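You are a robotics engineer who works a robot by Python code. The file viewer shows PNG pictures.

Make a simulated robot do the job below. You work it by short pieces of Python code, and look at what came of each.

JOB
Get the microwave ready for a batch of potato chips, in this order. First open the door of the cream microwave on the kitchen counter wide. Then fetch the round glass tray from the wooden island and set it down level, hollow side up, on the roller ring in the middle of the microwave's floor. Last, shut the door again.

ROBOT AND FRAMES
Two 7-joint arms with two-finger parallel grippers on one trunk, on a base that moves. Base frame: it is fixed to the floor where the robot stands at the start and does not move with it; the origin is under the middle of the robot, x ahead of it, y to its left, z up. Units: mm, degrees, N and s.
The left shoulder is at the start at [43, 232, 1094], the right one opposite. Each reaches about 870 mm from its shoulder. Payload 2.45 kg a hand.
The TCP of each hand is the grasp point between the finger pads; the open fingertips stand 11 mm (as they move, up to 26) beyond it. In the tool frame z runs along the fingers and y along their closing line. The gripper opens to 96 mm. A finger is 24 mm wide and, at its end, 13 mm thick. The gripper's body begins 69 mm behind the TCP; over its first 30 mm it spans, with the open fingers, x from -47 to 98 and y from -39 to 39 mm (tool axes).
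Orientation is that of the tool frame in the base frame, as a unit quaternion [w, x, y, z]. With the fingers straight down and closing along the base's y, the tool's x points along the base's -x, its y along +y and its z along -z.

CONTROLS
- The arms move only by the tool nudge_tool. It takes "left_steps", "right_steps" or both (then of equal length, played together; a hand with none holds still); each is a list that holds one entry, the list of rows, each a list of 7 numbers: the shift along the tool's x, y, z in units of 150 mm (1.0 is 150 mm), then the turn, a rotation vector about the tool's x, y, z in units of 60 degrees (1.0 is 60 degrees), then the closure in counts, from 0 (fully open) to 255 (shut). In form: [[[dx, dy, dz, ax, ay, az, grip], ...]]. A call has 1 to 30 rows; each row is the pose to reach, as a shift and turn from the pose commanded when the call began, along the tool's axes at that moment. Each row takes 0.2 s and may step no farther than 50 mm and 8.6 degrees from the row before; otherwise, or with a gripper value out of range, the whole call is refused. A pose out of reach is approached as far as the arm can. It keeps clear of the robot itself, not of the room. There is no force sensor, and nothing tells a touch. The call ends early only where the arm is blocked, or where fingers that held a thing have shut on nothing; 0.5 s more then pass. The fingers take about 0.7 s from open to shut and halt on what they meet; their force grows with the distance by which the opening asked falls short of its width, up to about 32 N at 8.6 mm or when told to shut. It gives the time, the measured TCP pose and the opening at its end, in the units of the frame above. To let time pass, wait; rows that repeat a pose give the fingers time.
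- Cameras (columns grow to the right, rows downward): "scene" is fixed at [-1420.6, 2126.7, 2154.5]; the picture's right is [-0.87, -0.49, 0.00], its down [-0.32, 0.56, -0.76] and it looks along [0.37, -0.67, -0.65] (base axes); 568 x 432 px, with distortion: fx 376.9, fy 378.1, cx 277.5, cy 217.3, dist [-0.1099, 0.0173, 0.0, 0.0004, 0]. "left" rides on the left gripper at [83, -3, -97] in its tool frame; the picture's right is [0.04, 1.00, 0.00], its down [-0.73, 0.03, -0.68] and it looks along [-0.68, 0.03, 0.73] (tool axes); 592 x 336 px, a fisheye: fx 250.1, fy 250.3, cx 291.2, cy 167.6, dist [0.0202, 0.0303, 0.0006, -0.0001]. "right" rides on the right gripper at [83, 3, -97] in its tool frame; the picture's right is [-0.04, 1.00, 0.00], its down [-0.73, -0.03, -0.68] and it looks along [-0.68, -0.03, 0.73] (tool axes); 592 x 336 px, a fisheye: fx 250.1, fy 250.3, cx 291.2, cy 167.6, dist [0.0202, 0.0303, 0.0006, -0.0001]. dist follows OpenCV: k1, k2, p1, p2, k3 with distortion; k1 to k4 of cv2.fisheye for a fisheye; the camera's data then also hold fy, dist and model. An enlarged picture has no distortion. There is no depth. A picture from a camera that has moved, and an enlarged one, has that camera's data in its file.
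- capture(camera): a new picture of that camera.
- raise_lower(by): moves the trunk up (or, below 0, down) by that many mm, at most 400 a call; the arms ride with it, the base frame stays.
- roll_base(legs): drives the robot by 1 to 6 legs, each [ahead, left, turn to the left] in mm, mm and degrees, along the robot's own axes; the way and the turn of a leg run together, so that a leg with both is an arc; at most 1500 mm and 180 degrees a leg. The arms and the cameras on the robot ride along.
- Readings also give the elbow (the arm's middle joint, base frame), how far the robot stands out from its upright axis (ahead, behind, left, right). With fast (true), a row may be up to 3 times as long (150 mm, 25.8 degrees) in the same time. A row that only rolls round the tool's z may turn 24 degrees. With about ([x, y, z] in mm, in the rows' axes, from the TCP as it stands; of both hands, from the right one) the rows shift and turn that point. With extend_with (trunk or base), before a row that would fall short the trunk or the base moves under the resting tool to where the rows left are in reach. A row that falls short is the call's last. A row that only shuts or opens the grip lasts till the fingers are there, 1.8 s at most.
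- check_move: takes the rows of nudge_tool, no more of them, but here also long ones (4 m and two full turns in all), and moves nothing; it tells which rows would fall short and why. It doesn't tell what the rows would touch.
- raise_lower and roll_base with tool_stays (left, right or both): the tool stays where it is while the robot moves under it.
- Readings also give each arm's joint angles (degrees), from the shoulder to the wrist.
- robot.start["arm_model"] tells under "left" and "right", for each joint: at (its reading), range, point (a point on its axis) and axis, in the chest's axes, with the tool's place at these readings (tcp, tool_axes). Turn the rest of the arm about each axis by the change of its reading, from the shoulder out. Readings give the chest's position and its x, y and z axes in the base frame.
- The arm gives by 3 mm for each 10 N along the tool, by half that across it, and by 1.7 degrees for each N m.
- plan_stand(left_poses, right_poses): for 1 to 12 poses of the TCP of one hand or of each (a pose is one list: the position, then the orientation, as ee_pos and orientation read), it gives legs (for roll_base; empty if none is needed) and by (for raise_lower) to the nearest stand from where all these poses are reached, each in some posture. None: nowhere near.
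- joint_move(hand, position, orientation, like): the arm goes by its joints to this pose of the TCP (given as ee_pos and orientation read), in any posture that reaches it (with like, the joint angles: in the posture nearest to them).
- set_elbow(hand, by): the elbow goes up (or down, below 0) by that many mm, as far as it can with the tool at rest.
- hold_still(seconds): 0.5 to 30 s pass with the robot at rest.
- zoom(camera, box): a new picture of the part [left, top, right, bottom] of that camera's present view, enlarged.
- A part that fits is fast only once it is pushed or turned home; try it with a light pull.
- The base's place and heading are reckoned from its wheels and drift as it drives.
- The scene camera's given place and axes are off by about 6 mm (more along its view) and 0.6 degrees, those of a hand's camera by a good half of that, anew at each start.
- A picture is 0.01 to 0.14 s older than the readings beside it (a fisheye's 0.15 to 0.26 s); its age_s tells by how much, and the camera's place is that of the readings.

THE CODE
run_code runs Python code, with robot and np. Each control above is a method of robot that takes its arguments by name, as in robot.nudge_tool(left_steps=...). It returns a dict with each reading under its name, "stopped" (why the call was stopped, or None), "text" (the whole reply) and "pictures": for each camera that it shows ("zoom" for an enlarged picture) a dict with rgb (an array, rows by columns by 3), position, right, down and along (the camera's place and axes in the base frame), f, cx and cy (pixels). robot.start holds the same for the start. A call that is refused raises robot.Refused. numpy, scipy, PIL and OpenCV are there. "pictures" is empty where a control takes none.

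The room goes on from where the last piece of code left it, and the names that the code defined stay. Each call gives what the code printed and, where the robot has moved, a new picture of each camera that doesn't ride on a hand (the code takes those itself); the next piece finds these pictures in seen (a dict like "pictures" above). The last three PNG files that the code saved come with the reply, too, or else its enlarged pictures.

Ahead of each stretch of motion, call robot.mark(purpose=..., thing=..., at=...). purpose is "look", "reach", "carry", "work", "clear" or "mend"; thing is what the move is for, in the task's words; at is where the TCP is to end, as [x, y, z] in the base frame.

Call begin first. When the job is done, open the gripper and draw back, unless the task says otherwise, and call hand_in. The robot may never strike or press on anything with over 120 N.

Request:
begin()

```text
The code runs in /workdir/runs/start0.
time: 0.0
left_ee_pos: [357.1, 508.9, 1288.9]
left_orientation: [-0.001, 0.001, 1.0, -0.001]
left_grip_width: 96.2
left_joint angles: [142.6, -4.2, 79.1, 69.1, 48.0, 115.1, 100.5]
left_elbow: [277.9, 237.1, 1349.5]
right_ee_pos: [446.3, 76.1, 1233.5]
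right_orientation: [0.0, 0.0, 1.0, -0.001]
right_grip_width: 96.1
right_joint angles: [131.9, -3.8, -78.7, 55.9, 116.9, -115.1, 69.4]
right_elbow: [316.2, -180.2, 1295.1]
trunk travel left (down, up): [-262.0, 304.0]
robot x, y, heading: [1.2, 0.8, 0.1]
stands out: [495.0, 310.0, 579.0, 289.0]
chest position: [29.8, 2.3, 1095.1]
chest axes: [[0.9933, -0.0003, -0.1156], [0.0, 1.0, -0.0022], [0.1156, 0.0022, 0.9933]]
at 0 s; pictures: scene
```

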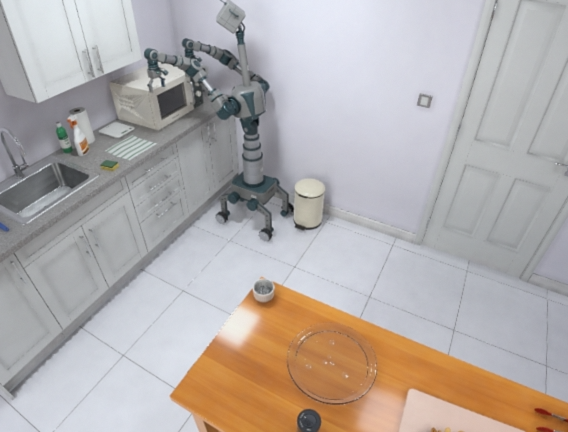

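```python
import numpy as np, json
from PIL import Image
print(robot.start.keys())
print({k:v for k,v in robot.start.items() if k not in('pictures','text')})
def sv(p,name,s=1):
    im=Image.fromarray(p['rgb'])
    if s!=1: im=im.resize((int(im.width*s),int(im.height*s)),Image.LANCZOS)
    im.save(name)
r=robot.capture(camera='left'); print(r.keys()); L0=r['pictures']['left']; sv(L0,'L0.png',2)
r=robot.capture(camera='right'); R0=r['pictures']['right']; sv(R0,'R0.png',2)
print({k:v for k,v in R0.items() if k!='rgb'})
r=robot.zoom(camera='scene',box=[95,35,235,145]); Z0=r['pictures']['zoom']; sv(Z0,'Z0.png',1)
print({k:v for k,v in Z0.items() if k!='rgb'}, Z0['rgb'].shape)
```

```text
dict_keys(['stopped', 'text', 'time', 'left_ee_pos', 'left_orientation', 'left_grip_width', 'left_joint angles', 'left_elbow', 'right_ee_pos', 'right_orientation', 'right_grip_width', 'right_joint angles', 'right_elbow', 'trunk travel left (down, up)', 'robot x, y, heading', 'stands out', 'chest position', 'chest axes', 'pictures', 'arm_model'])
{'stopped': None, 'time': 0.0, 'left_ee_pos': [357.1, 508.9, 1288.9], 'left_orientation': [-0.001, 0.001, 1.0, -0.001], 'left_grip_width': 96.2, 'left_joint angles': [142.6, -4.2, 79.1, 69.1, 48.0, 115.1, 100.5], 'left_elbow': [277.9, 237.1, 1349.5], 'right_ee_pos': [446.3, 76.1, 1233.5], 'right_orientation': [0.0, 0.0, 1.0, -0.001], 'right_grip_width': 96.1, 'right_joint angles': [131.9, -3.8, -78.7, 55.9, 116.9, -115.1, 69.4], 'right_elbow': [316.2, -180.2, 1295.1], 'trunk travel left (down, up)': [-262.0, 304.0], 'robot x, y, heading': [1.2, 0.8, 0.1], 'stands out': [495.0, 310.0, 579.0, 289.0], 'chest position': [29.8, 2.3, 1095.1], 'chest axes': [[0.9933, -0.0003, -0.1156], [0.0, 1.0, -0.0022], [0.1156, 0.0022, 0.9933]], 'arm_model': {'left': {'at':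 [142.58, -4.19, 79.11, 69.09, 48.01, 115.13, 100.54], 'range': [[-66.0, 170.0], [-23.0, 147.0], [-147.0, 147.0], [2.0, 144.0], [-164.0, 164.0], [-115.0, 115.0], [-172.0, 172.0]], 'point': [[15.2, 159.0, 1.2], [15.1, 229.9, 1.4], [77.2, 222.3, 83.2], [218.7, 234.1, 279.3], [248.6, 311.3, 345.2], [273.3, 502.6, 441.2], [279.9, 502.9, 386.6]], 'axis': [[0.0003, -1.0, -0.0022], [-0.7968, -0.0015, 0.6042], [-0.6026, 0.0747, -0.7945], [-0.7907, -0.1899, 0.5819], [-0.1147, -0.8878, -0.4456], [-0.9759, 0.1845, -0.1164], [-0.1193, -0.0047, 0.9929]], 'slides': [False, False, False, False, False, False, False], 'tcp': [298.0, 503.6, 236.1], 'tool_axes': [[-0.9929, 0.0016, -0.1193], [0.001, 1.0, 0.0048], [0.1193, 0.0047, -0.9929]]}, 'right': {'at': [131.9, -3.79, -78.66, 55.92, 116.86, -115.1, 69.43], 'range': [[-66.0, 170.0], [-23.0, 147.0], [-147.0, 147.0], [2.0, 144.0], [-164.0, 164.0], [-115.0, 115.0], [-172.0, 172.0]], 'point': [[15.2, -163.9, 0.5], [15.3, -234.8, 0.3], [91.4, -228.2, 69.3], [263.7, -182.9, 233.3], [312.3, -112.1, 295.2], [369.4, 70.2, 394.7], [376.0, 70.4, 340.1]], 'axis': [[0.0003, -1.0, -0.0022], [0.6709, 0.0018, -0.7415], [0.7399, 0.0648, 0.6696], [-0.6482, -0.1981, 0.7353], [0.2652, 0.8464, 0.4618], [0.9297, -0.3515, 0.1103], [0.119, 0.0033, -0.9929]], 'slides': [False, False, False, False, False, False, False], 'tcp': [394.0, 70.9, 189.6], 'tool_axes': [[-0.9929, 0.0001, -0.119], [-0.0003, 1.0, 0.0033], [0.119, 0.0033, -0.9929]]}}}
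dict_keys(['stopped', 'text', 'taken', 'pictures'])
{'position': array([ 364.4,   80.3, 1330.8]), 'right': array([3.880e-02, 9.993e-01, 1.000e-04]), 'down': array([ 0.7339, -0.0286,  0.6787]), 'along': array([ 0.6781, -0.0263, -0.7345]), 'f': 250.1, 'cx': 291.2, 'cy': 167.6, 'fy': 250.3, 'dist': array([ 0.0202,  0.0303,  0.0006, -0.0001]), 'model': 'fisheye', 'age_s': 0.19}
{'position': array([-1420.6,  2126.7,  2154.5]), 'right': array([-0.872 , -0.4894,  0.    ]), 'down': array([-0.3164,  0.5637, -0.763 ]), 'along': array([ 0.3735, -0.6654, -0.6464]), 'f': 1370.1, 'cx': 711.9, 'cy': 697.3, 'age_s': 0.022} (434, 568, 3)
at 0 s; pictures: L0.png, R0.png, Z0.png
```

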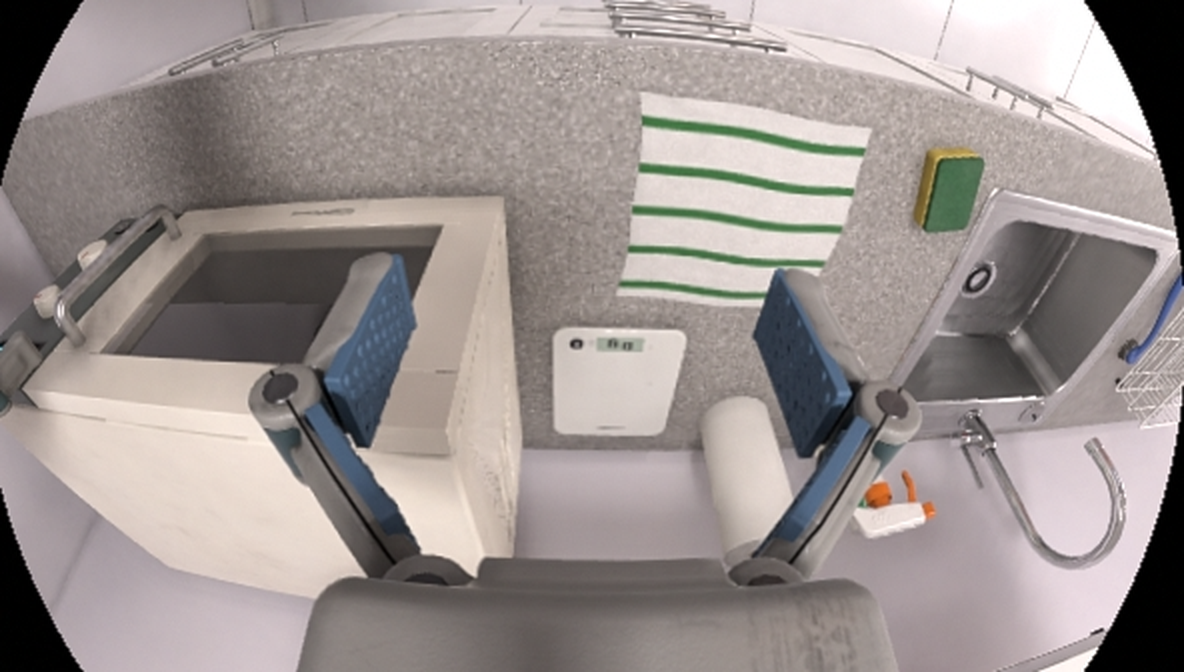

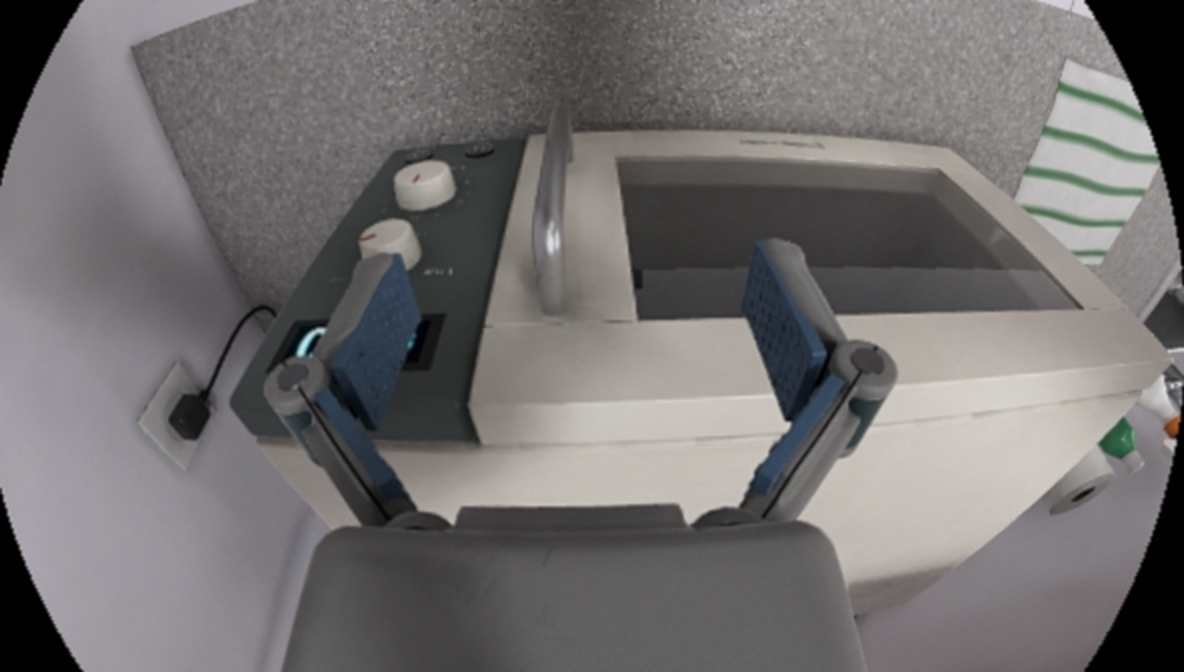

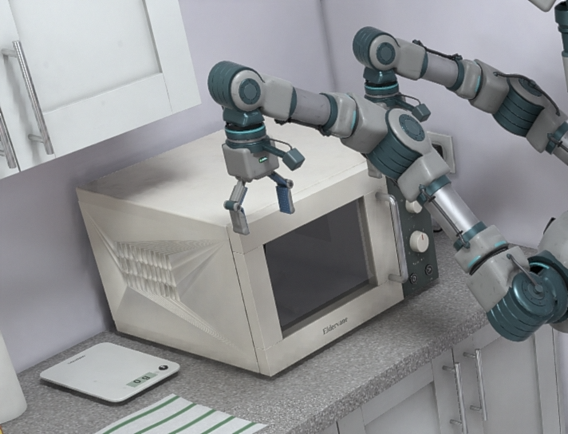

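```python
import cv2
from scipy.spatial.transform import Rotation as Rot
S0=robot.start['pictures']['scene']
def ray(p,u,v):
    f=p['f']; fy=p.get('fy',f)
    if 'dist' in p and p['dist'] is not None:
        K=np.array([[f,0,p['cx']],[0,fy,p['cy']],[0,0,1.]])
        pt=np.array([[[u,v]]],float)
        if p.get('model')=='fisheye':
            x=(u-p['cx'])/f; y=(v-p['cy'])/fy; td=np.hypot(x,y); k=p['dist']; t=td
            for i in range(30):
                g=t*(1+k[0]*t**2+k[1]*t**4+k[2]*t**6+k[3]*t**8)-td
                dg=1+3*k[0]*t**2+5*k[1]*t**4+7*k[2]*t**6+9*k[3]*t**8
                t-=g/dg
            s=np.sin(t)/td if td>1e-9 else 1
            d=x*s*p['right']+y*s*p['down']+np.cos(t)*p['along']
            return d/np.linalg.norm(d)
        else:
            x,y=cv2.undistortPointsIter(pt,K,np.array(p['dist'],float),None,None,(3,100,1e-9))[0,0]
    else:
        x=(u-p['cx'])/f; y=(v-p['cy'])/fy
    d=x*p['right']+y*p['down']+p['along']
    return d/np.linalg.norm(d)
def proj(p,X):
    X=np.atleast_2d(np.array(X,float))-p['position']
    x=X@p['right']; y=X@p['down']; z=X@p['along']
    f=p['f']; fy=p.get('fy',f)
    if p.get('model')=='fisheye':
        r=np.hypot(x,y); t=np.arctan2(r,z); k=p['dist']
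        td=t*(1+k[0]*t**2+k[1]*t**4+k[2]*t**6+k[3]*t**8)
        a=td*x/np.maximum(r,1e-9); b=td*y/np.maximum(r,1e-9)
    else:
        a=x/z;b=y/z
        if p.get('dist') is not None:
            k=p['dist']; r2=a*a+b*b; g=1+k[0]*r2+k[1]*r2**2+k[4]*r2**3
            a,b=a*g+2*k[2]*a*b+k[3]*(r2+2*a*a), b*g+k[2]*(r2+2*b*b)+2*k[3]*a*b
    return np.c_[f*a+p['cx'],fy*b+p['cy']]
def hit(p,u,v,val,ax=2):
    d=ray(p,u,v); o=p['position']; return o+d*(val-o[ax])/d[ax]
def tri(*obs):
    A=np.zeros((3,3));b=np.zeros(3); rs=[]
    for p,u,v in obs:
        d=ray(p,u,v); M=np.eye(3)-np.outer(d,d); A+=M; b+=M@p['position']; rs.append((M,p['position']))
    X=np.linalg.solve(A,b)
    return X.round(1),[round(float(np.linalg.norm(M@(X-o))),1) for M,o in rs]
def h2(u,v,s=2): return ((u+.5)/s-.5,(v+.5)/s-.5)
np.set_printoptions(suppress=True,precision=3,linewidth=160)
print('door BL',tri((L0,*h2(503,197)),(R0,*h2(950,148))),tri((L0,*h2(503,197)),(R0,*h2(950,148)),(Z0,270,376)))
print('door TL',tri((L0,*h2(447,432)),(R0,*h2(1166,358))),tri((L0,*h2(447,432)),(R0,*h2(1166,358)),(Z0,241,233)))
print('door BR',tri((L0,*h2(185,212)),(R0,*h2(528,135))),tri((L0,*h2(185,212)),(R0,*h2(528,135)),(Z0,404,298)))
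print('door TR',tri((L0,*h2(23,390)),(R0,*h2(470,403))))
print('win BL',tri((L0,*h2(442,226)),(R0,*h2(940,168))))
print('win BR',tri((L0,*h2(205,235)),(R0,*h2(616,156))))
print('win TR',tri((L0,*h2(100,353)),(R0,*h2(637,319))))
print('handle top foot',tri((L0,*h2(76,340)),(R0,*h2(553,305))),tri((L0,*h2(76,340)),(R0,*h2(553,305)),(Z0,379,197)))
print('handle bottom foot',tri((L0,*h2(173,234)),(R0,*h2(565,157))),tri((L0,*h2(173,234)),(R0,*h2(565,157)),(Z0,391,277)))
print('towel c',tri((L0,*h2(642,92)),(R0,*h2(1067,60))))
Z1=robot.zoom(camera='scene',box=[270,310,400,420])['pictures']['zoom']; sv(Z1,'Z1.png',2)
Z2=robot.zoom(camera='scene',box=[170,110,350,250])['pictures']['zoom']; sv(Z2,'Z2.png',2)
sv(S0,'S0.png',2)
```

```text
door BL (array([508.6, 433.3, 922.7]), [1.8, 1.8]) (array([509.1, 434. , 919.4]), [3.0, 1.7, 2.0])
door TL (array([ 517. ,  433.5, 1206.7]), [4.1, 4.1]) (array([ 512.8,  430.6, 1204. ]), [9.4, 0.8, 10.1])
door BR (array([508.4,  29.3, 929. ]), [1.3, 1.3]) (array([510.8,  26.3, 920.5]), [4.6, 1.8, 3.3])
door TR (array([ 509.4,   32.3, 1215.2]), [4.0, 4.0])
win BL (array([509.4, 381.6, 979.1]), [3.0, 3.0])
win BR (array([510.6,  99.6, 981.2]), [2.5, 2.5])
win TR (array([ 510.9,   98.8, 1165.9]), [2.5, 2.5])
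handle top foot (array([ 505.1,   61.7, 1159.5]), [1.1, 1.1]) (array([ 507.4,   59.4, 1151.6]), [6.7, 2.6, 7.9])
handle bottom foot (array([503.5,  62.1, 991.4]), [0.2, 0.2]) (array([506.4,  59.6, 981.9]), [5.4, 2.1, 4.7])
towel c (array([398.4, 567.5, 906.4]), [0.8, 0.8])
at 0 s; pictures: Z1.png, Z2.png, S0.png
```

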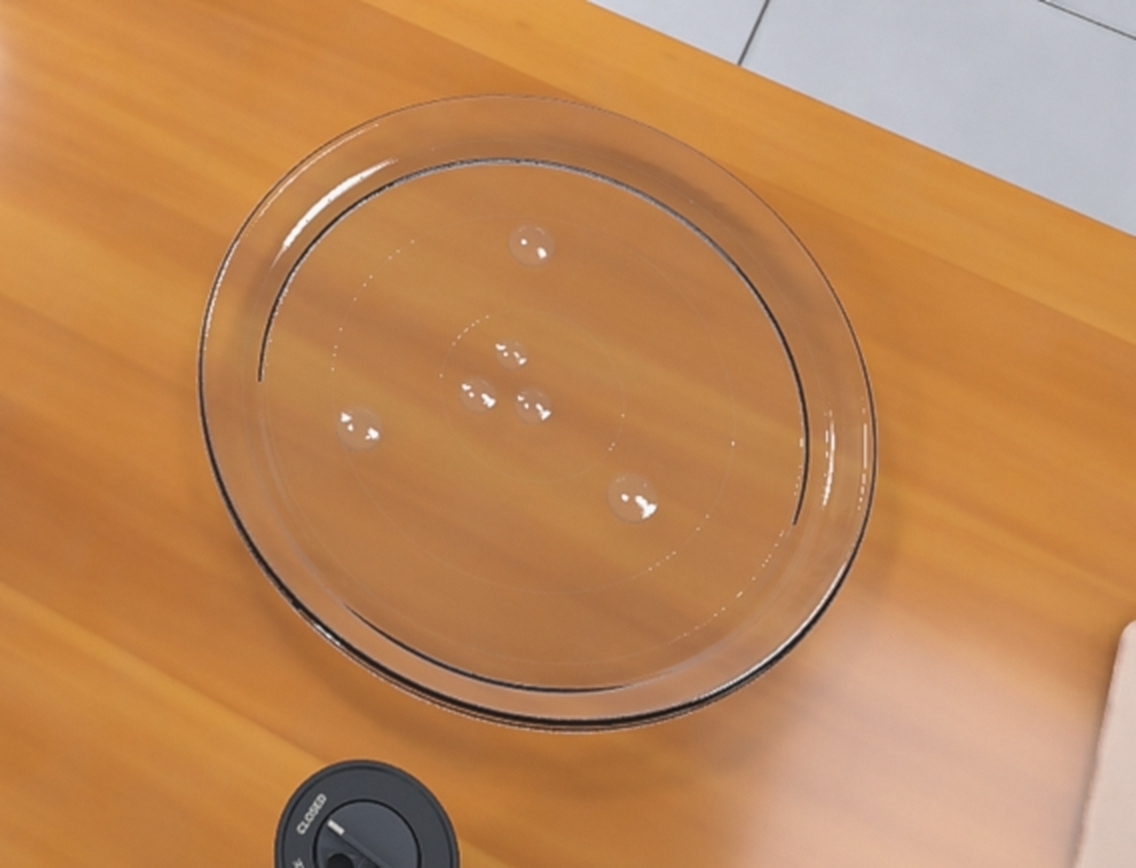

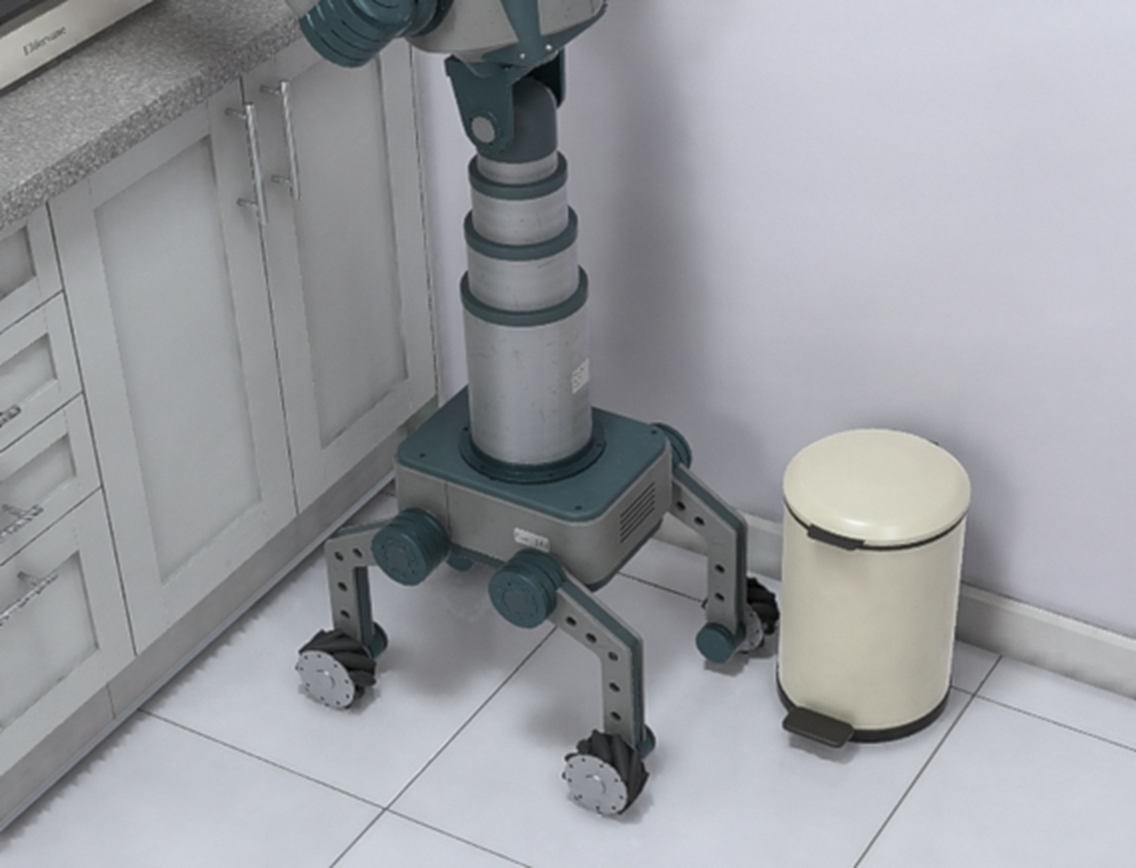

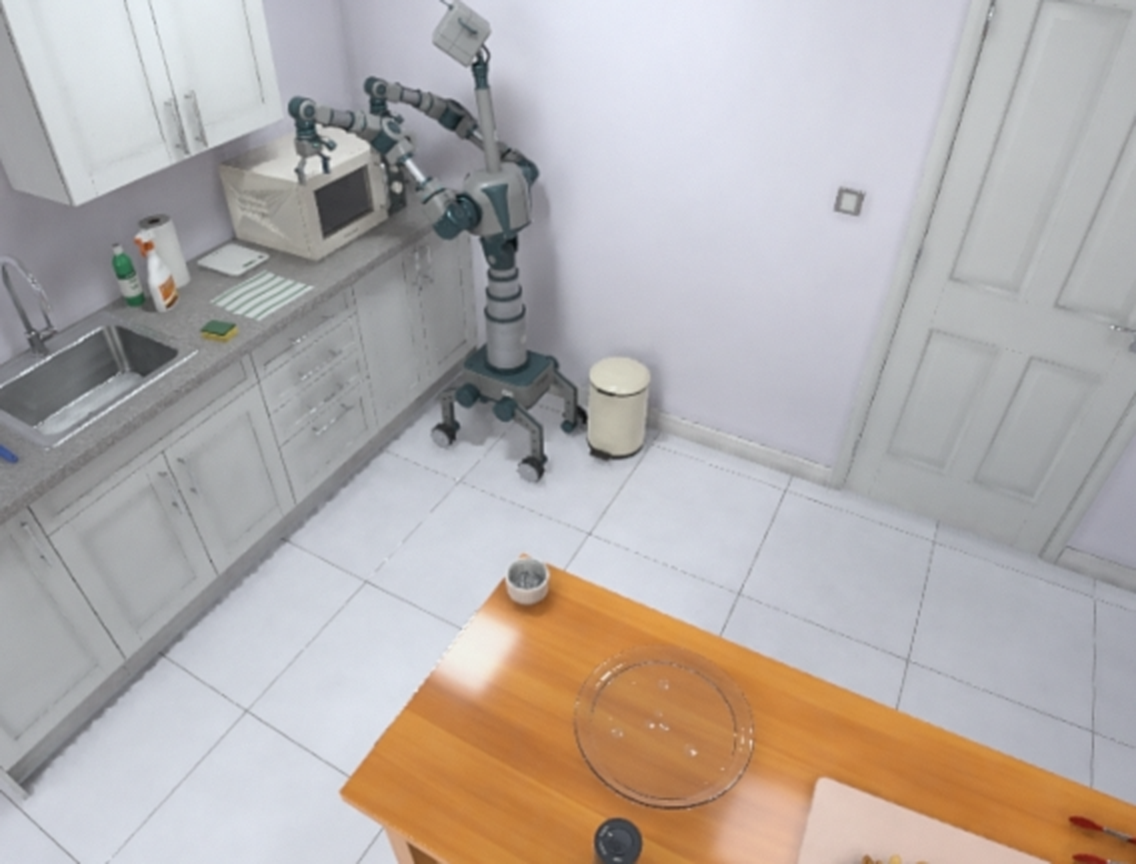

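```python
def fl(p,u,v,z,s=2): return hit(p,*h2(u,v,s),z).round(0)
print('wheels',fl(Z2,335,708,0),fl(Z2,600,812,0),fl(Z2,757,650,0))
print('bin base',fl(Z2,778,690,0),fl(Z2,860,742,0),fl(Z2,948,700,0),fl(Z2,910,733,0),'pedal',fl(Z2,785,728,20),fl(Z2,842,747,20))
print('wall',fl(Z2,960,640,0),fl(Z2,1130,700,0),fl(S0,835,487,0),fl(S0,1130,590,0))
print('plinth',fl(Z2,140,710,0),fl(Z2,385,495,0),fl(S0,25,785,0))
print('counter edge',fl(S0,0,510,905),fl(S0,250,340,905),fl(S0,400,243,905), fl(L0,600,35,905),fl(L0,900,65,905),fl(L0,200,70,905))
print('counter corner wall',fl(R0,131,47,905))
for z in (750,850,900,920,950):
    print(z,'island',fl(S0,525,554,z),fl(S0,340,793,z),fl(S0,1130,803,z),fl(S0,800,667,z),'cup',fl(S0,528,592,z),'tray',fl(Z1,535,405,z), np.linalg.norm(fl(Z1,199,360,z+20)-fl(Z1,877,460,z+20)))
Z3=robot.zoom(camera='scene',box=[160,260,400,432])['pictures']['zoom']; sv(Z3,'Z3.png',2)
Z4=robot.zoom(camera='right',box=[210,30,350,180])['pictures']['zoom']; sv(Z4,'Z4.png',2)
Z5=robot.zoom(camera='left',box=[0,85,130,215])['pictures']['zoom']; sv(Z5,'Z5.png',2)
```

```text
wheels [204. 226.   0.] [-232.  225.    0.] [-257. -179.    0.]
bin base [-325. -115.    0.] [-475.  -73.    0.] [-546. -214.    0.] [-528. -124.    0.] pedal [-381.  -28.   20.] [-467.  -31.   20.]
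wall [-506. -345.    0.] [-771. -341.    0.] [-1349.  -369.     0.] [-2505.  -365.     0.]
plinth [442. 365.   0.] [ 436. -230.    0.] [ 424. 2112.    0.]
counter edge [ 343. 1747.  905.] [345. 907. 905.] [347. 161. 905.] [347. 525. 905.] [332. 831. 905.] [350. 102. 905.]
counter corner wall [ 360. -358.  905.]
750 island [-763. 1107.  750.] [-764. 1791.  750.] [-2122.  1096.   750.] [-1444.  1094.   750.] cup [-829. 1203.  750.] tray [-1242.  1361.   750.] 355.92836357896516
850 island [-810. 1180.  850.] [-811. 1815.  850.] [-2072.  1170.   850.] [-1442.  1168.   850.] cup [-871. 1269.  850.] tray [-1254.  1416.   850.] 330.2968361943541
900 island [-833. 1216.  900.] [-835. 1827.  900.] [-2047.  1206.   900.] [-1442.  1205.   900.] cup [-892. 1301.  900.] tray [-1261.  1443.   900.] 317.653899708472
920 island [-843. 1230.  920.] [-844. 1831.  920.] [-2037.  1221.   920.] [-1441.  1219.   920.] cup [-900. 1315.  920.] tray [-1263.  1454.   920.] 312.27071588607214
950 island [-857. 1252.  950.] [-858. 1839.  950.] [-2022.  1243.   950.] [-1441.  1241.   950.] cup [-913. 1334.  950.] tray [-1267.  1470.   950.] 305.0114751939671
at 0 s; pictures: Z3.png, Z4.png, Z5.png
```

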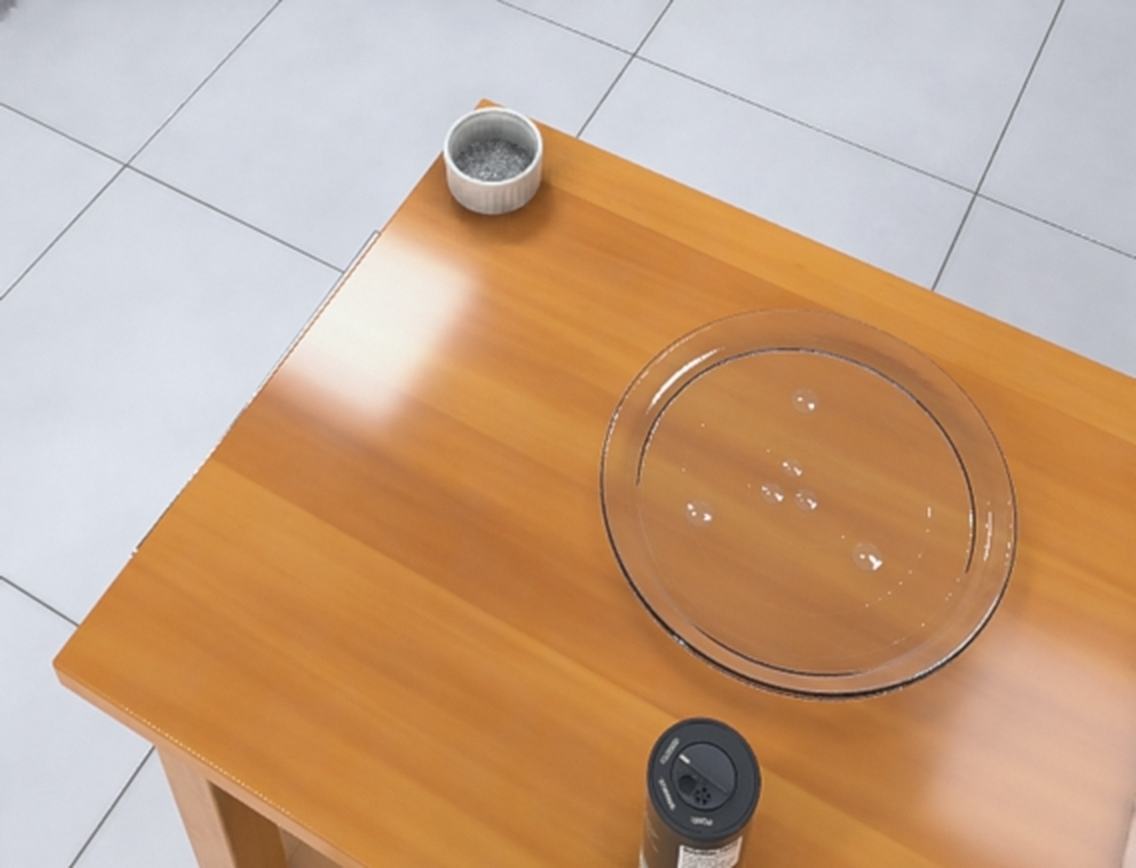

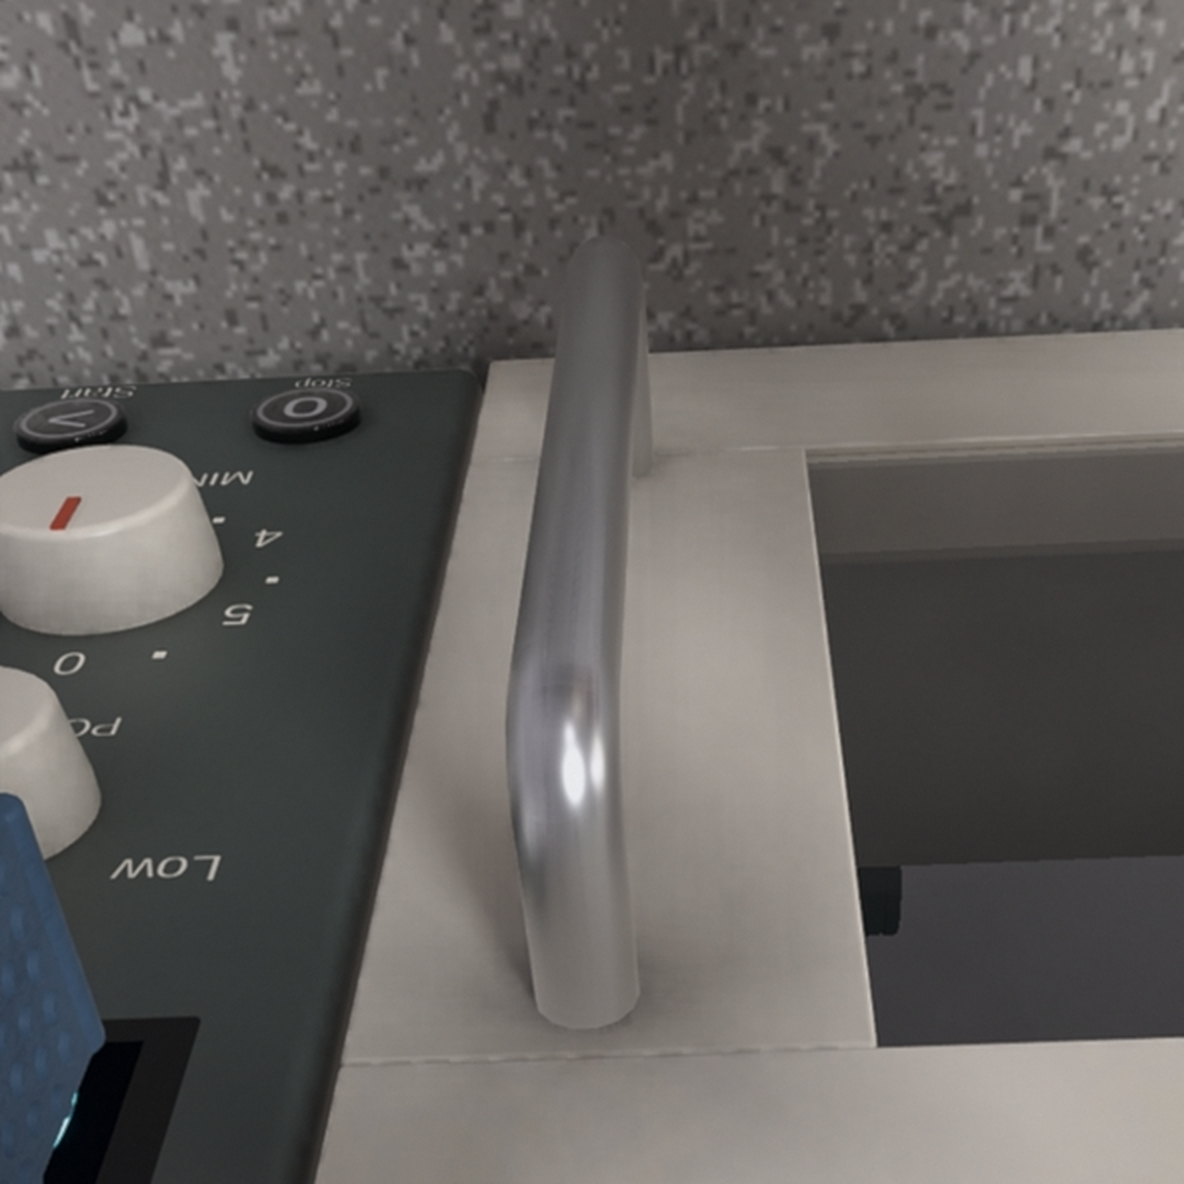

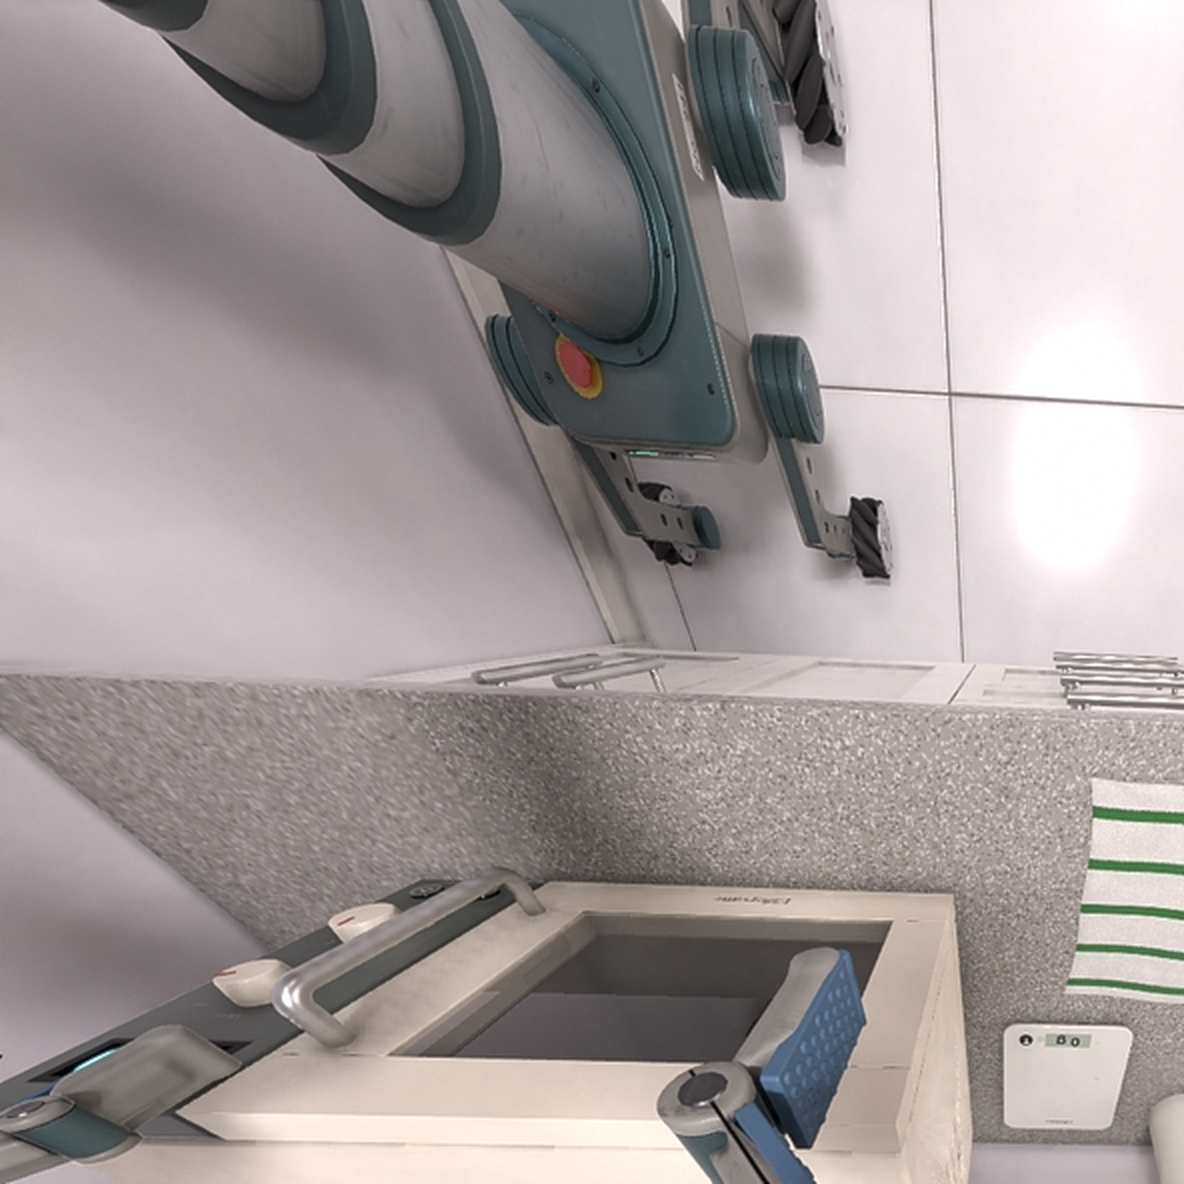

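```python
print({k:v for k,v in Z5.items() if k!='rgb'})
print({k:v for k,v in Z4.items() if k!='rgb'})
print('top foot',tri((Z5,*h2(343,1038)),(Z4,*h2(587,1000))))
print('bot foot',tri((Z5,*h2(533,910)),(Z4,*h2(620,465))))
print('win BR',tri((Z5,*h2(583,911)),(Z4,*h2(806,450))))
print('win TR',tri((Z5,*h2(388,1056)),(Z4,*h2(875,1047))))
print('door BR',tri((Z5,*h2(548,882)),(Z4,*h2(491,361))))
print('red mark',tri((Z5,*h2(349,921)),(Z4,*h2(66,513))))
for uv in [(310,982),(400,927),(470,887)]: print('bar',hit(Z5,*h2(*uv),61,1))
for uv in [(568,650),(583,500),(600,330)]: print('bar',hit(Z4,*h2(*uv),467,0))
print('bar width',hit(Z4,*h2(515,650),467,0)-hit(Z4,*h2(622,650),467,0))
print('door top front/back',hit(Z5,*h2(177,1114),509,0),hit(Z5,*h2(895,1150),509,0))
print(hit(Z5,*h2(225,1140),1214,2),hit(R0,*h2(482,445),1214,2),hit(R0,*h2(470,403),1214,2),hit(L0,*h2(447,430),1214,2),hit(L0,*h2(448,455),1214,2))
print('top back',hit(Z0,77,190,1214),hit(L0,*h2(168,566),1214))
Z6=robot.zoom(camera='left',box=[180,80,300,260])['pictures']['zoom']; sv(Z6,'Z6.png',2)
Z7=robot.zoom(camera='scene',box=[135,70,210,135])['pictures']['zoom']; sv(Z7,'Z7.png',2)
```

```text
{'position': array([ 273.9,  507. , 1386.1]), 'right': array([-0.039,  0.999, -0.001]), 'down': array([0.734, 0.03 , 0.678]), 'along': array([ 0.678,  0.026, -0.735]), 'f': 240.5, 'cx': 515.5, 'cy': 515.5, 'age_s': 0.237}
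{'position': array([ 364.4,   80.3, 1330.8]), 'right': array([0.039, 0.999, 0.   ]), 'down': array([ 0.734, -0.029,  0.679]), 'along': array([ 0.678, -0.026, -0.735]), 'f': 871.3, 'cx': 342.3, 'cy': 547.2, 'age_s': 0.19}
top foot (array([ 509.2,   62. , 1156.2]), [0.7, 0.7])
bot foot (array([507.4,  61.8, 990. ]), [0.1, 0.1])
win BR (array([509.9,  99.4, 982.6]), [0.9, 0.9])
win TR (array([ 511.5,   98.8, 1166.9]), [2.3, 2.3])
door BR (array([508.4,  31.2, 931.1]), [1.1, 1.1])
red mark (array([ 490.2,  -30.5, 1044.3]), [0.8, 0.8])
bar [ 473.759   61.    1143.518]
bar [ 470.641   61.    1082.224]
bar [ 469.201   61.    1022.485]
bar [ 467.      62.192 1139.99 ]
bar [ 467.      62.185 1097.702]
bar [ 467.      62.175 1031.63 ]
bar width [  0.    -12.985  -0.933]
door top front/back [ 509.      37.69  1220.256] [ 509.     439.336 1232.795]
[ 543.86    19.355 1214.   ] [ 531.901   32.144 1214.   ] [ 504.644   32.808 1214.   ] [ 511.751  435.718 1214.   ] [ 538.847  431.72  1214.   ]
top back [ 891.918  453.614 1214.   ] [ 937.412 -102.693 1214.   ]
at 0 s; pictures: Z6.png, Z7.png
```

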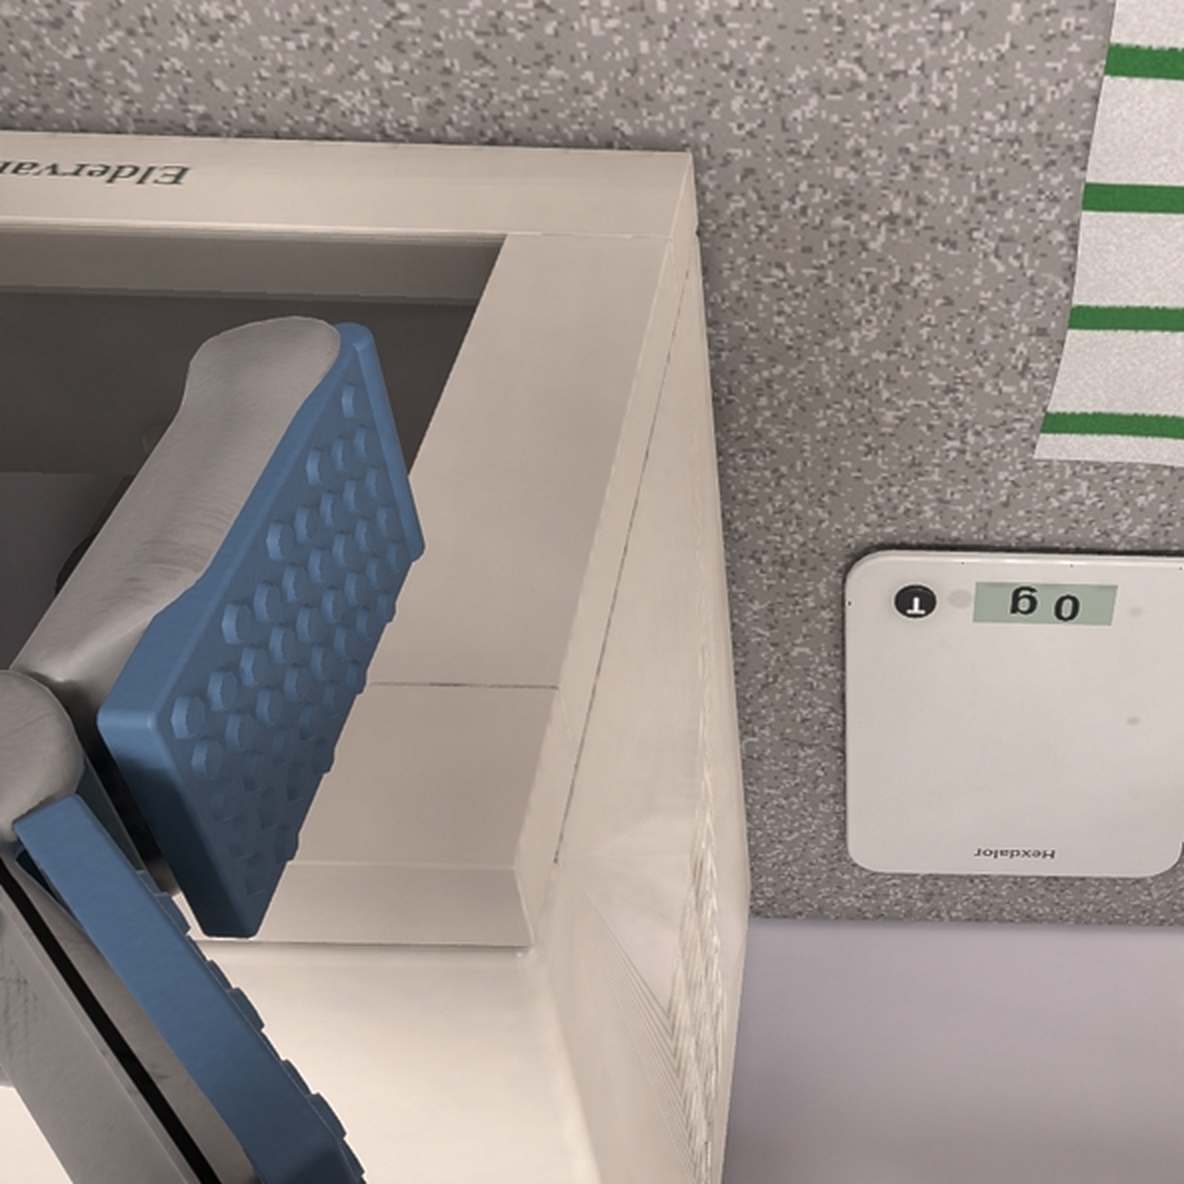

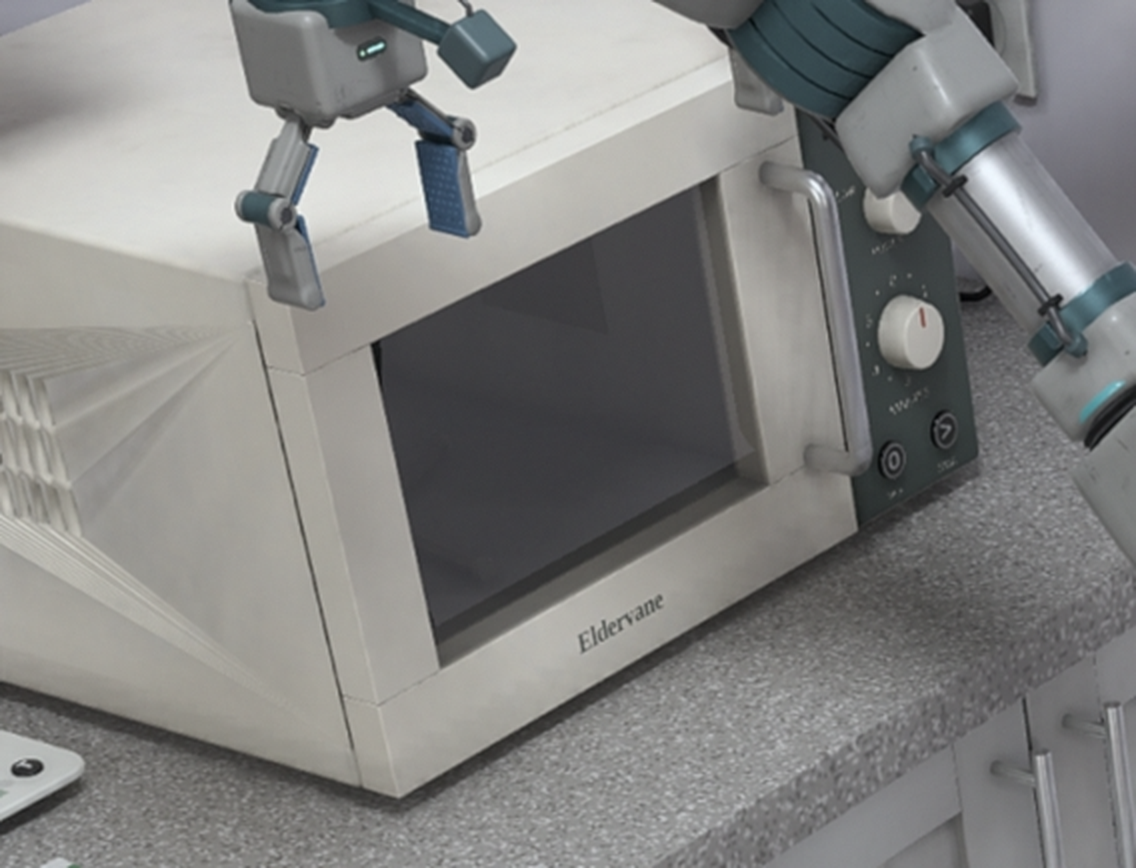

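```python
from scipy.optimize import least_squares
from scipy.spatial.transform import Slerp
AM=robot.start['arm_model']
def q2R(q): return Rot.from_quat([q[1],q[2],q[3],q[0]]).as_matrix()
def R2q(R):
    q=Rot.from_matrix(R).as_quat(); return [float(q[3]),float(q[0]),float(q[1]),float(q[2])]
def Rz(a): return Rot.from_euler('z',a,degrees=True).as_matrix()
def fk(hand,q):
    m=AM[hand]; R=np.eye(3); t=np.zeros(3); pts=[]
    for i in range(7):
        p=np.array(m['point'][i]); a=np.array(m['axis'][i]); a=a/np.linalg.norm(a)
        pts.append(R@p+t)
        Ri=Rot.from_rotvec(a*np.radians(q[i]-m['at'][i])).as_matrix()
        t=R@(p-Ri@p)+t; R=R@Ri
    return R@np.array(m['tcp'])+t, R@np.array(m['tool_axes']).T, np.array(pts)
C0=np.array(robot.start['chest position']); CA0=np.array(robot.start['chest axes']).T
def chest(bx,by,h,dz=0): return np.array([bx,by,dz])+Rz(h)@C0, Rz(h)@CA0
def ik(hand,P,R,ch,q0,w=0.02,mid=0.0):
    c,A=ch; Pl=A.T@(np.array(P)-c); Rl=A.T@R
    rg=np.array(AM[hand]['range']); q0=np.clip(q0,rg[:,0]+.5,rg[:,1]-.5)
    def f(q):
        p,r,_=fk(hand,q)
        return np.r_[p-Pl,3*np.degrees(Rot.from_matrix(r@Rl.T).as_rotvec()),w*(q-q0),mid*((q-rg.mean(1))/(np.ptp(rg,axis=1)/2))**4]
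    s=least_squares(f,q0,bounds=(rg[:,0],rg[:,1]))
    p,r,pts=fk(hand,s.x)
    return s.x,np.linalg.norm(s.fun[:6]),(A@pts.T).T+c
def toolH(yaw,pitch=0,roll=0):
    # fingers point along yaw, pitched down by pitch; roll 0: camera below, closing line level
    R=np.array([[0,0,1],[0,1,0],[-1,0,0.]])
    return Rz(yaw)@Rot.from_euler('y',pitch,degrees=True).as_matrix()@R@Rz(roll)
print(toolH(0,90), q2R(robot.start['left_orientation']))
H=np.array([525,428,0.]); B=np.array([470,62,1085.])
def barpos(a,H=H): return H+Rz(-a)@(B-H)
for base in [(-250,290,0),(-280,290,0)]:
    ch=chest(*base); q=np.array(robot.start['left_joint angles'])
    P0=np.array(robot.start['left_ee_pos'])+[base[0],base[1],0]; Rs=q2R(robot.start['left_orientation'])
    Rg=toolH(-20,10); Pg=B-80*Rg[:,2]
    sl=Slerp([0,1],Rot.from_matrix([Rs,Rg]))
    for t in np.linspace(0,1,6):
        q,e,pts=ik('left',P0+(Pg-P0)*t,sl(t).as_matrix(),ch,q,mid=1); print(round(t,1),q.round(0),round(e,1),pts[3].round(0),pts[5].round(0))
    for a in range(0,111,15):
        q,e,pts=ik('left',barpos(a),toolH(-20-a*0.62,10),ch,q,mid=1); print(a,q.round(0),round(e,1),pts[3].round(0),pts[5].round(0))
poses=[list(barpos(a))+R2q(toolH(-20-a*0.62,10)) for a in range(0,106,15)]
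print(robot.plan_stand(left_poses=[[float(x) for x in p] for p in poses]))
```

```text
[[-1.  0.  0.]
 [ 0.  1.  0.]
 [-0.  0. -1.]] [[-1.     0.002 -0.002]
 [ 0.002  1.    -0.002]
 [ 0.002 -0.002 -1.   ]]
0.0 [147.  -4.  87.  69.  43. 111. 105.] 0.0 [  15.  527. 1360.] [ 107.  799. 1495.]
0.2 [165. -23. 117.  94.  45.  90. 120.] 0.0 [ -71.  413. 1392.] [ 109.  669. 1449.]
0.4 [170. -23. 142.  96.  54.  78. 130.] 46.5 [ -91.  405. 1397.] [ 172.  585. 1398.]
0.6 [162. -23. 147.  94.  79.  79. 115.] 113.4 [ -50.  403. 1378.] [ 224.  560. 1337.]
0.8 [123. -23. 143.   2.  53.  85. 172.] 154.3 [  95.  405. 1215.] [ 347.  270. 1357.]
1.0 [108. -23. 147.   2.  80.  50. 144.] 155.9 [ 116.  403. 1136.] [ 395.  270. 1211.]
0 [101. -23. 147.   2.  96.  34. 123.] 121.4 [ 118.  403. 1096.] [ 404.  270. 1136.]
15 [106. -23. 147.   2.  89.  54. 132.] 151.0 [ 117.  403. 1122.] [ 399.  270. 1186.]
30 [111. -23. 147.   2.  83.  75. 138.] 189.4 [ 113.  403. 1153.] [ 387.  270. 1243.]
45 [110. -18. 137.   2. 101.  96. 126.] 228.3 [ 123.  436. 1153.] [ 409.  325. 1239.]
60 [104.  -8. 135.   2. 117. 115. 106.] 250.5 [ 138.  496. 1119.] [ 446.  439. 1175.]
75 [101.   2. 147.   2. 110. 115.  97.] 259.8 [ 138.  551. 1098.] [ 454.  552. 1141.]
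90 [100.  14. 147.   2. 110. 115.  91.] 250.3 [ 125.  622. 1090.] [ 434.  690. 1126.]
105 [100.  25. 147.   2. 110. 115.  87.] 210.6 [  99.  685. 1088.] [ 389.  812. 1122.]
0.0 [147.  -4.  87.  69.  43. 111. 105.] 0.0 [ -15.  527. 1360.] [  77.  799. 1495.]
0.2 [163. -23. 116.  93.  46.  91. 120.] 0.0 [ -94.  413. 1389.] [  85.  669. 1449.]
0.4 [170. -23. 144.  95.  53.  75. 131.] 40.0 [-120.  405. 1397.] [ 147.  577. 1397.]
0.6 [160. -23. 147.  89.  78.  77. 119.] 107.8 [ -68.  403. 1371.] [ 215.  547. 1343.]
0.8 [121. -23. 122.   2.  74.  81. 172.] 141.0 [  68.  412. 1217.] [ 323.  273. 1346.]
1.0 [106. -23. 147.   2.  82.  43. 140.] 137.4 [  87.  403. 1126.] [ 368.  270. 1192.]
0 [100. -23. 147.   2.  97.  29. 120.] 108.3 [  88.  403. 1091.] [ 375.  270. 1126.]
15 [104. -23. 147.   2.  90.  47. 129.] 131.7 [  88.  403. 1114.] [ 371.  270. 1170.]
30 [110. -23. 147.   2.  82.  70. 138.] 171.1 [  84.  403. 1148.] [ 360.  270. 1233.]
45 [109. -16. 138.   2. 103.  92. 122.] 210.4 [  97.  445. 1143.] [ 388.  343. 1221.]
60 [104.  -7. 135.   2. 118. 111. 105.] 230.7 [ 108.  503. 1116.] [ 418.  452. 1168.]
75 [101.   3. 147.   2. 110. 115.  97.] 234.5 [ 108.  557. 1097.] [ 423.  563. 1139.]
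90 [100.  14. 147.   2. 111. 115.  91.] 221.7 [  94.  623. 1090.] [ 403.  692. 1126.]
105 [100.  25. 147.   2. 110. 115.  87.] 181.0 [  70.  682. 1088.] [ 361.  806. 1122.]
{'stopped': None, 'text': 'legs: [[0.0, 150.0, 0.0]]\nby: 300.0', 'legs': [[0.0, 150.0, 0.0]], 'by': 300.0, 'pictures': {}}
at 0 s; pictures: scene
```

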